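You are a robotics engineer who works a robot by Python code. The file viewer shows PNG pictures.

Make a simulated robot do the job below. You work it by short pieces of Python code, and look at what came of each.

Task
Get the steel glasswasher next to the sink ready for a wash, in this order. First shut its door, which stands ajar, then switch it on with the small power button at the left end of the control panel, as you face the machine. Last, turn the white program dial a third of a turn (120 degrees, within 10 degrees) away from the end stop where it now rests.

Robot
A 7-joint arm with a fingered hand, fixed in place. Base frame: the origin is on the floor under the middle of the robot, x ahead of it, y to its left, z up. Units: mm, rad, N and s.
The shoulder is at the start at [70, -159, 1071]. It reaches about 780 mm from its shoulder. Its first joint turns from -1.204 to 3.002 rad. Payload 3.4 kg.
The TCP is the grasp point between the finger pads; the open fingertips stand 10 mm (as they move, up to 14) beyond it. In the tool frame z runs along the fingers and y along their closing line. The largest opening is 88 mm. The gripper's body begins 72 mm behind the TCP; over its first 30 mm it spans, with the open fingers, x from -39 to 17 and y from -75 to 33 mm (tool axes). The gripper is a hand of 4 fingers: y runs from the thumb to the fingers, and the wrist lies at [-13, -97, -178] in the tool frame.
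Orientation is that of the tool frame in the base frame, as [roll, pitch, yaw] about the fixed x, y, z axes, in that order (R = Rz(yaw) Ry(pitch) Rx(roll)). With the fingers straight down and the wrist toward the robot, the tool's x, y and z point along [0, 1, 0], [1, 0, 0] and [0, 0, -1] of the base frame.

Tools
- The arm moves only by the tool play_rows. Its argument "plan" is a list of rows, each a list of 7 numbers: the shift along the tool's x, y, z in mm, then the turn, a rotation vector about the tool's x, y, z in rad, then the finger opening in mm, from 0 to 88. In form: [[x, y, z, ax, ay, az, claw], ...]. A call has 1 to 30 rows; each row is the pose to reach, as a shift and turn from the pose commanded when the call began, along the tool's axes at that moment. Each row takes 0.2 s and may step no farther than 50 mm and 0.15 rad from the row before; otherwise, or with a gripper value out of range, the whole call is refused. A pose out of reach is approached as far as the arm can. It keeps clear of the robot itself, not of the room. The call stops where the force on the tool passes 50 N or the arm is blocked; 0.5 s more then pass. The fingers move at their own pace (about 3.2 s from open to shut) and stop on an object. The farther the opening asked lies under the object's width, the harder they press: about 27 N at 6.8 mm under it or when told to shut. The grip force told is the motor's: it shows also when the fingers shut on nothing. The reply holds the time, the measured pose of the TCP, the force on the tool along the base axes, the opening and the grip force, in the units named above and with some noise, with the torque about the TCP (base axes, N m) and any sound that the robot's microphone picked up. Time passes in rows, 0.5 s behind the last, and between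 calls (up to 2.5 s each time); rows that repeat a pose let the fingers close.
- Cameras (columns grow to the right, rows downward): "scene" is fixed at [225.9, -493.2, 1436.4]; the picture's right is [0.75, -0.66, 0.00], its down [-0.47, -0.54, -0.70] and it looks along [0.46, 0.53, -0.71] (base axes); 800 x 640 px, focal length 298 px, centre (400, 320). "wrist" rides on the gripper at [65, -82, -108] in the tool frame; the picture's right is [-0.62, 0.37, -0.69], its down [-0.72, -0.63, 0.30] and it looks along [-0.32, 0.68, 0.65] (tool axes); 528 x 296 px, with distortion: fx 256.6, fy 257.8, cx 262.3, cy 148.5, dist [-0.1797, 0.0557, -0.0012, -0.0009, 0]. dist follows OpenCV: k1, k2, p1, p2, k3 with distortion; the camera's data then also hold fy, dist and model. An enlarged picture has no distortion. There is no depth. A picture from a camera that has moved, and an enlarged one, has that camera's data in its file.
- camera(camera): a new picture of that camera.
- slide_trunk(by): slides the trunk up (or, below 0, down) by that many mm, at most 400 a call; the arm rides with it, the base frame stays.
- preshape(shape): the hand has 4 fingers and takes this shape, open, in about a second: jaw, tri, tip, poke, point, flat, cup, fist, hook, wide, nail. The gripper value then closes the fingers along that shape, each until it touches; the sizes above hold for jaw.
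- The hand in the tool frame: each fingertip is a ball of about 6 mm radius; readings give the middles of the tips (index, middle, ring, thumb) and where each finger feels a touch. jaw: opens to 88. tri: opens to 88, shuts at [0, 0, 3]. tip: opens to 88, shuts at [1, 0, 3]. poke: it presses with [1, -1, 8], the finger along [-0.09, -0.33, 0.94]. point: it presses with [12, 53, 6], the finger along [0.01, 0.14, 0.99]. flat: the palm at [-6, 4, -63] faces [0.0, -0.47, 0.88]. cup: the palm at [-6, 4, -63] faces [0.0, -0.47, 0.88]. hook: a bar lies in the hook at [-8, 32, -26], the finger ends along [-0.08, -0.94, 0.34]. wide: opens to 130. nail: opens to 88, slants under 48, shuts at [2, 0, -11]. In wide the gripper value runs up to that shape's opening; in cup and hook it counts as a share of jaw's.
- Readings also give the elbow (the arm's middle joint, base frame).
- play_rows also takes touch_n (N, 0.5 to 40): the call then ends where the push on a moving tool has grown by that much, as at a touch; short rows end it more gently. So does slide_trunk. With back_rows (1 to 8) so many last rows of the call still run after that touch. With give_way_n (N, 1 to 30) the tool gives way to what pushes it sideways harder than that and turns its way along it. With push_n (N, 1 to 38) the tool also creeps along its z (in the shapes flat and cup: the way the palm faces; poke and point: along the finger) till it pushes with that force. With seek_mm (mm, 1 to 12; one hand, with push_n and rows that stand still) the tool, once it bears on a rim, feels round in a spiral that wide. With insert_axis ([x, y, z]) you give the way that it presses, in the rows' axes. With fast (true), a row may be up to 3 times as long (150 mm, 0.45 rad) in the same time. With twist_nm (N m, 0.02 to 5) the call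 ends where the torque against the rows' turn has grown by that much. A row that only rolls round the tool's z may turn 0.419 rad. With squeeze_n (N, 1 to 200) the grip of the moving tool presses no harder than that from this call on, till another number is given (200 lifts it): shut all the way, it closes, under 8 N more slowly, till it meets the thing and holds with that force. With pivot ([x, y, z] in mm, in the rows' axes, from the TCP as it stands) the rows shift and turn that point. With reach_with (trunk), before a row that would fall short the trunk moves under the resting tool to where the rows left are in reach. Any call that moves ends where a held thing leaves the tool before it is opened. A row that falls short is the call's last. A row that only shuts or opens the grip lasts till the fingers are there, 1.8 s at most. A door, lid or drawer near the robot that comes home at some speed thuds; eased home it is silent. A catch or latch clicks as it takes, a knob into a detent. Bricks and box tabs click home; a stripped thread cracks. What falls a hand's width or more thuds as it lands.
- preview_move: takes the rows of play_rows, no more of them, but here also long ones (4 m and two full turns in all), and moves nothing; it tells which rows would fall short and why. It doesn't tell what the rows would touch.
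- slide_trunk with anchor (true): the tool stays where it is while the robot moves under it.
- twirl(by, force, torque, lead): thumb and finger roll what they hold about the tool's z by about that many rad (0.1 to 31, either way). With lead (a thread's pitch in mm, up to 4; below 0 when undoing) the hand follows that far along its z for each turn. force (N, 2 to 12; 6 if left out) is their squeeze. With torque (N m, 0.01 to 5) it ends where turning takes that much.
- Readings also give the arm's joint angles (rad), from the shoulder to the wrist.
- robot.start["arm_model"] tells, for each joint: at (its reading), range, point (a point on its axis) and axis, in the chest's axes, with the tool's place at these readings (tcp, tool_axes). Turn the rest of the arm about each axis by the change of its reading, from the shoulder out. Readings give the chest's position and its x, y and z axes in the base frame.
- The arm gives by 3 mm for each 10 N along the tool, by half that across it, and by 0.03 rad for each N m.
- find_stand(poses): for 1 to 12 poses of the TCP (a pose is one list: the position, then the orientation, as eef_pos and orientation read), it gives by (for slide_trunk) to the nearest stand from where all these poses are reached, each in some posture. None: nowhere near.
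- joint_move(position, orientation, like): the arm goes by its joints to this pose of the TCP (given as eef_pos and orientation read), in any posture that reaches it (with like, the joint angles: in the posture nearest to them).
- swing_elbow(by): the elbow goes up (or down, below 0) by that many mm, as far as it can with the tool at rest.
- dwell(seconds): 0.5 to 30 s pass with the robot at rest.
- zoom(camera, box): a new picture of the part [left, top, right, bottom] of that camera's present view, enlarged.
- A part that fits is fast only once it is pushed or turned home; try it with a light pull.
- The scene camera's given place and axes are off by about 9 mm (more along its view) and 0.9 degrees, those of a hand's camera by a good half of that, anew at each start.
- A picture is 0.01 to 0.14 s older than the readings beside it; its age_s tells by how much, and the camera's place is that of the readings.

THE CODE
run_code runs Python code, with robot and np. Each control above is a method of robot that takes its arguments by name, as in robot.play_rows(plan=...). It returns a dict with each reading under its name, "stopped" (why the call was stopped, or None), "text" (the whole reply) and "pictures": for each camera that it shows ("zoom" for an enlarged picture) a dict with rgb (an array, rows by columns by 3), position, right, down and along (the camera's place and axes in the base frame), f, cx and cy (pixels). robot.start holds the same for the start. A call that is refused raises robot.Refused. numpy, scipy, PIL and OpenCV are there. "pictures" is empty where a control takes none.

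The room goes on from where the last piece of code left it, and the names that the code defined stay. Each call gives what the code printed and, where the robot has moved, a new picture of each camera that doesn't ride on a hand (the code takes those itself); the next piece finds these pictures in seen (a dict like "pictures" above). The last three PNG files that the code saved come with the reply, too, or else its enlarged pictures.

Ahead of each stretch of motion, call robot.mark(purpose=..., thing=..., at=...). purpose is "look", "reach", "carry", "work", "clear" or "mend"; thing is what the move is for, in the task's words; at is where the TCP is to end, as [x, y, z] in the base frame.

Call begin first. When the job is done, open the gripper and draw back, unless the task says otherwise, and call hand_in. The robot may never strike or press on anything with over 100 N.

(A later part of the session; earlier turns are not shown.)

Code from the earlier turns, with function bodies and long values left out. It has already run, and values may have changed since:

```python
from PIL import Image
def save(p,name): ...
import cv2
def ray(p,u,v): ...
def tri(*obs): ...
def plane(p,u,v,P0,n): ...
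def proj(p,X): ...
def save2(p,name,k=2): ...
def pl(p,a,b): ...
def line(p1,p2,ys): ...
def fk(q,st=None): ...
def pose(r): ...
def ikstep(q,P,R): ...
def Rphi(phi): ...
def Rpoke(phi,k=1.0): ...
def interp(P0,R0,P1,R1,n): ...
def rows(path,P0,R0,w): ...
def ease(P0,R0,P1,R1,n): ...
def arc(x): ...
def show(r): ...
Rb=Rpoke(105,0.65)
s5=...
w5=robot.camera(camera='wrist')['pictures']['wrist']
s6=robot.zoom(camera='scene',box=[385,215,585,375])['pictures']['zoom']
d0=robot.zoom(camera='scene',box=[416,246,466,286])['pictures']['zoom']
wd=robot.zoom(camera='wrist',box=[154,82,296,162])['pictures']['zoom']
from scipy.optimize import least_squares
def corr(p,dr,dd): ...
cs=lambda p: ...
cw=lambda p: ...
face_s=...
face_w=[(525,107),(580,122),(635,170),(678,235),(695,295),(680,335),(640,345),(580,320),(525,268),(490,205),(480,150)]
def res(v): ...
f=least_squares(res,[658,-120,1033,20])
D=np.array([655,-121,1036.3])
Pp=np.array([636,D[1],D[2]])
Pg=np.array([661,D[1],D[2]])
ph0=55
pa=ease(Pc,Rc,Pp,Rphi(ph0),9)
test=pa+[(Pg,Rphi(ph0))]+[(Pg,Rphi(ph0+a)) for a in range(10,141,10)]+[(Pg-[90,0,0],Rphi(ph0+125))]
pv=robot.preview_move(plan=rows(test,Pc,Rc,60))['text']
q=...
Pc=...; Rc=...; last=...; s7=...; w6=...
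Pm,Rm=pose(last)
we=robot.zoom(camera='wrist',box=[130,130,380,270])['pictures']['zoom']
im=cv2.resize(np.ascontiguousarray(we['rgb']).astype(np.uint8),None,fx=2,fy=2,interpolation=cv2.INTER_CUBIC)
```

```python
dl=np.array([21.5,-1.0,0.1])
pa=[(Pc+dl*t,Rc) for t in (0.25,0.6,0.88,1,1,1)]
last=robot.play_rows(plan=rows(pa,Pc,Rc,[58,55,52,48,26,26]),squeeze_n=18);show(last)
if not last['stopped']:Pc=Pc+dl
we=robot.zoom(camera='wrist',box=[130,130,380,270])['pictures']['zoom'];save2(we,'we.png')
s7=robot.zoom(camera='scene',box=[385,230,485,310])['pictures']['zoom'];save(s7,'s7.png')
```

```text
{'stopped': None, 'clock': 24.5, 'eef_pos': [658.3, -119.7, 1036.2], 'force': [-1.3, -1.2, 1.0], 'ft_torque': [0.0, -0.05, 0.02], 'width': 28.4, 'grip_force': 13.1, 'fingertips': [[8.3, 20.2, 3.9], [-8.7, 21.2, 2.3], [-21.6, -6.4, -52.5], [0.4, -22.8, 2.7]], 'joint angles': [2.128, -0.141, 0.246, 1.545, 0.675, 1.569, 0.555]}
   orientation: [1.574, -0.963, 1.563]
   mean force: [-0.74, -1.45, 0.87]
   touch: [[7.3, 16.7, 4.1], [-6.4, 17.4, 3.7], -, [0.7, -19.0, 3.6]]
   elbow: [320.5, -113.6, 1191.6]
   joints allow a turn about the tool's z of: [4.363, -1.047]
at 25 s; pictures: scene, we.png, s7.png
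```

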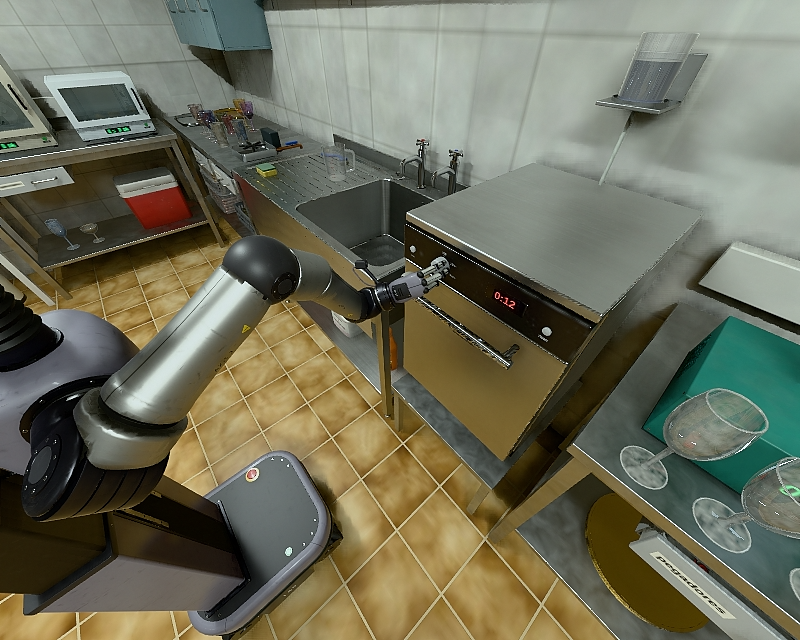

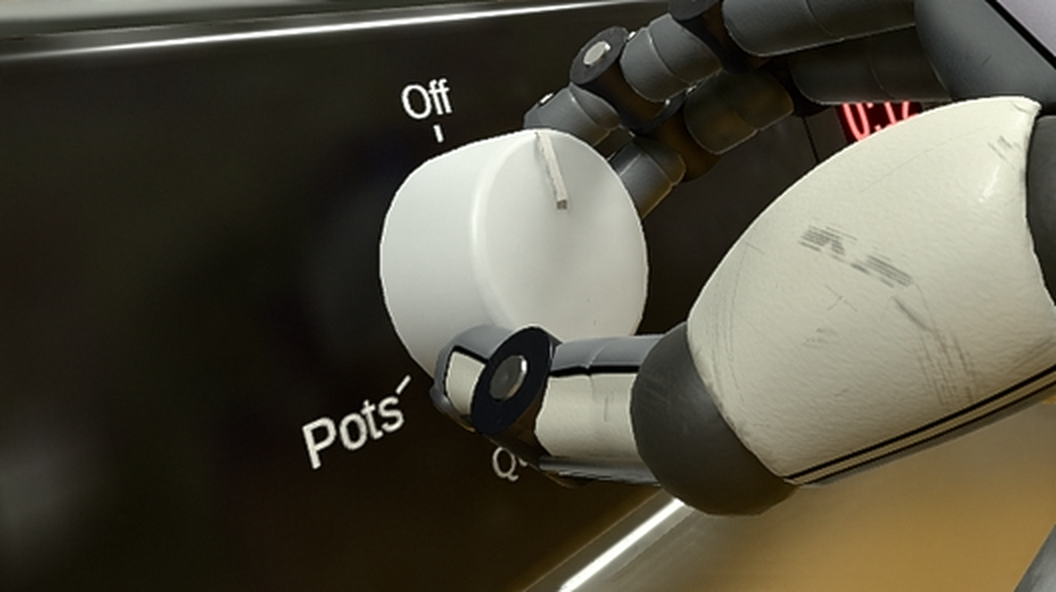

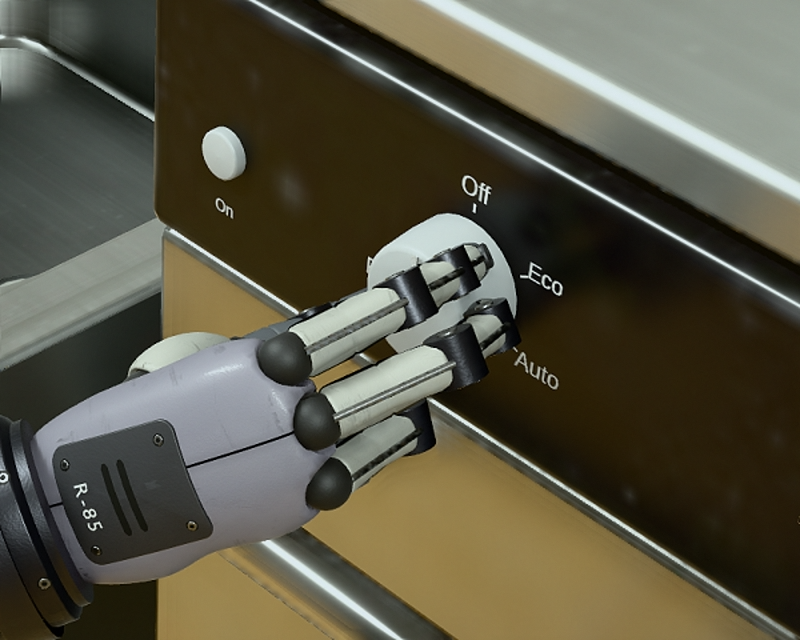

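```python
we0=we
robot.mark(purpose='work',thing='program dial',at=Pc.round().tolist())
pa=ease(Pc,Rc,Pc,Rphi(ph0+121),18)
last=robot.play_rows(plan=rows(pa,Pc,Rc,22),twist_nm=0.6);show(last)
if not last['stopped']:Rc=Rphi(ph0+121)
we=robot.zoom(camera='wrist',box=[130,130,380,270])['pictures']['zoom'];save2(we,'we.png')
d1=robot.zoom(camera='scene',box=[416,246,466,286])['pictures']['zoom'];save(d1,'d1.png')
```

```text
{'stopped': None, 'clock': 28.6, 'eef_pos': [660.1, -119.6, 1036.9], 'force': [-1.4, 1.7, -0.5], 'ft_torque': [-0.03, 0.05, -0.03], 'width': 27.4, 'grip_force': 17.8, 'fingertips': [[8.3, 20.2, 3.9], [-7.5, 20.0, 3.0], [-20.7, -4.1, -54.5], [0.4, -22.8, 2.7]], 'joint angles': [2.152, 0.564, 0.965, 1.641, 1.117, 0.901, 1.283]}
   orientation: [-1.578, -0.068, -1.575]
   touch: [[6.9, 16.7, 4.1], [-6.8, 16.7, 2.8], -, [0.0, -19.0, 2.6]]
   elbow: [288.4, -287.4, 1194.1]
   joints allow a turn about the tool's z of: [2.269, -3.142]
   heard: click, click
at 29 s; pictures: scene, we.png, d1.png
```

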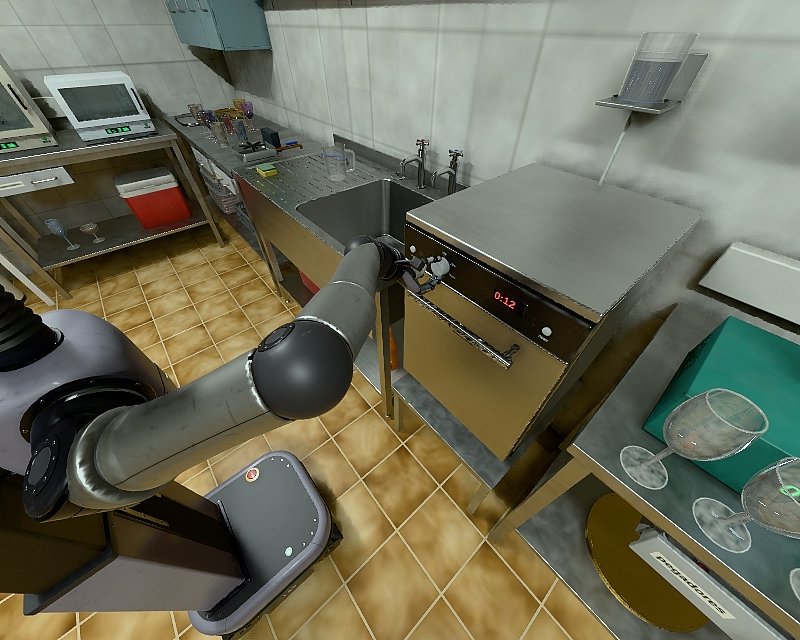

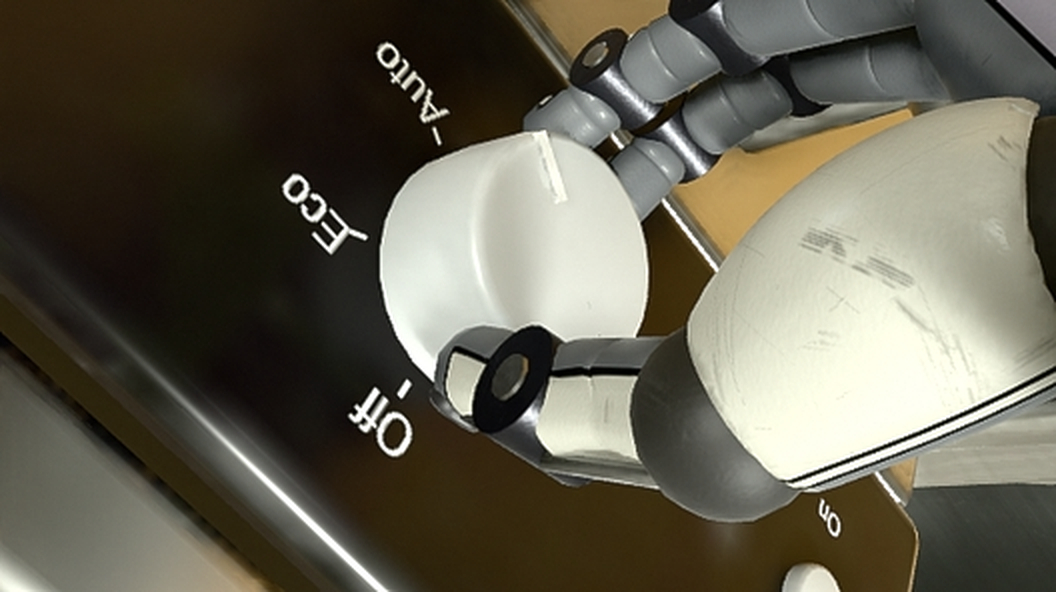

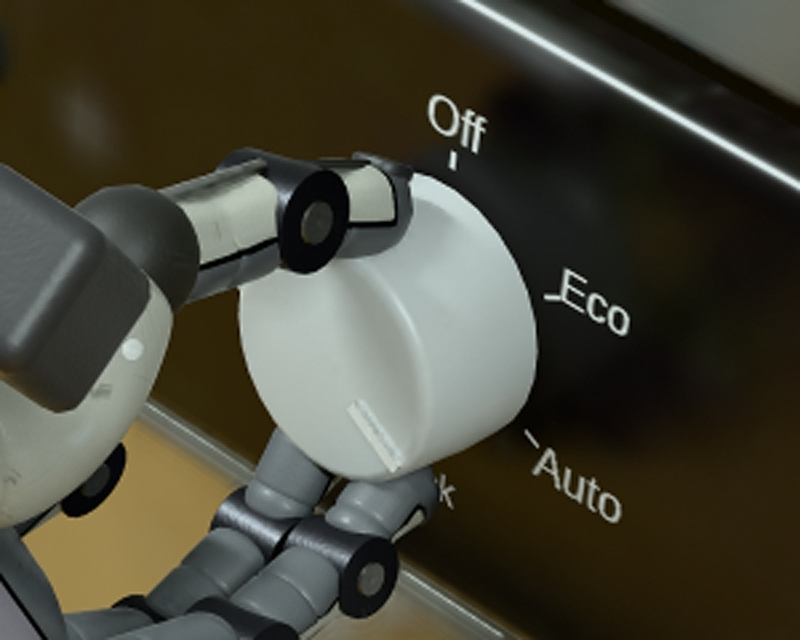

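```python
Pe=Pc+[-120,0,0]
robot.mark(purpose='clear',thing='program dial',at=Pe.round().tolist())
ds=[0,6,20,42,68,92,110,120]
last=robot.play_rows(plan=rows([(Pc-[d,0,0],Rc) for d in ds],Pc,Rc,[54,60,66,72,78,84,88,88]));show(last)
d2=robot.zoom(camera='scene',box=[416,246,466,286])['pictures']['zoom'];save(d2,'d2.png')
s8=robot.zoom(camera='scene',box=[340,180,660,436])['pictures']['zoom'];save(s8,'s8.png')
def ang(p,a,b):
    d=plane(cs(p),*b,[653.6,0,0],[1,0,0])-plane(cs(p),*a,[653.6,0,0],[1,0,0]);return np.degrees(np.arctan2(-d[1],d[2]))
print(ang(d0,(327,326),(333,260)),ang(d1,(351,406),(393,469)))
```

```text
{'stopped': None, 'clock': 31.6, 'eef_pos': [540.5, -120.9, 1036.5], 'force': [-0.2, 0.2, 1.0], 'ft_torque': [-0.01, -0.03, 0.03], 'width': 86.1, 'grip_force': 0.0, 'fingertips': [[6.9, 50.0, 2.4], [-7.0, 49.6, 3.0], [-20.6, -5.9, -47.3], [-0.3, -51.2, 1.2]], 'joint angles': [2.335, 0.778, 0.941, 2.18, 1.004, 1.112, 1.525]}
   orientation: [-1.572, -0.069, -1.57]
   elbow: [234.8, -338.9, 1204.9]
   joints allow a turn about the tool's z of: [1.571, -2.443]
-0.8456177640836902 123.73453369626199
at 32 s; pictures: scene, d2.png, s8.png
```

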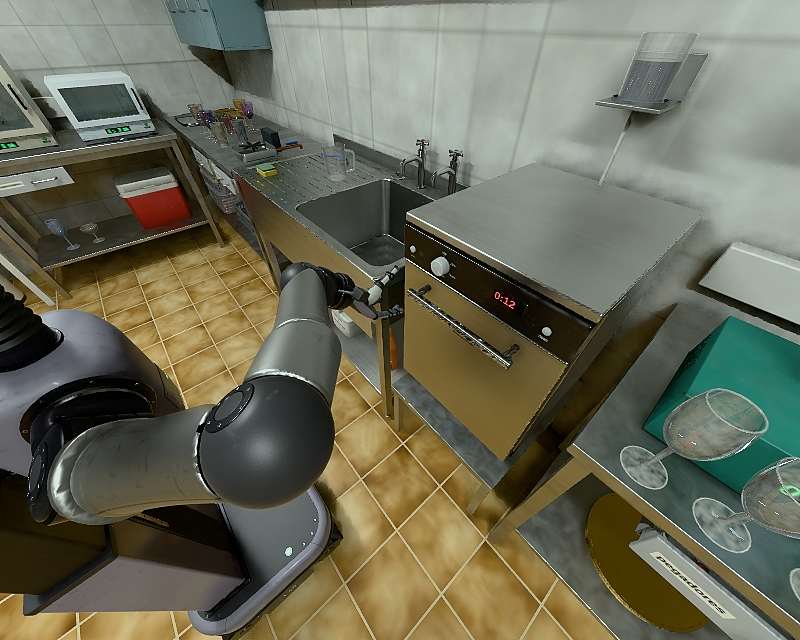

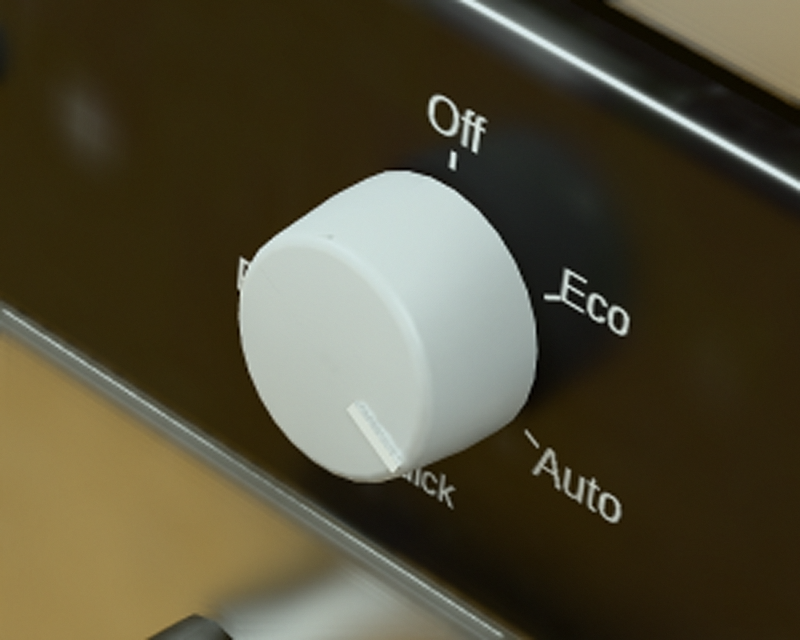

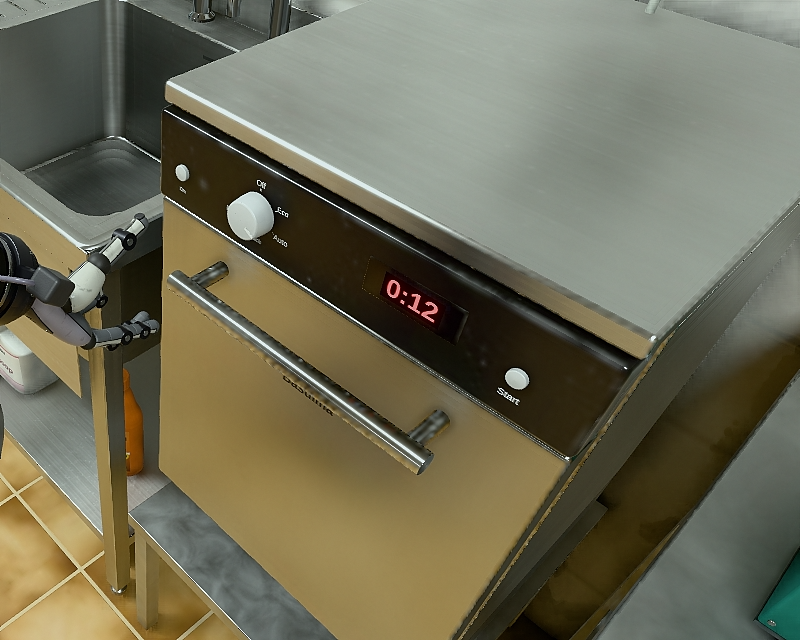

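Request:
hand_in()

```text
Handed in.
```

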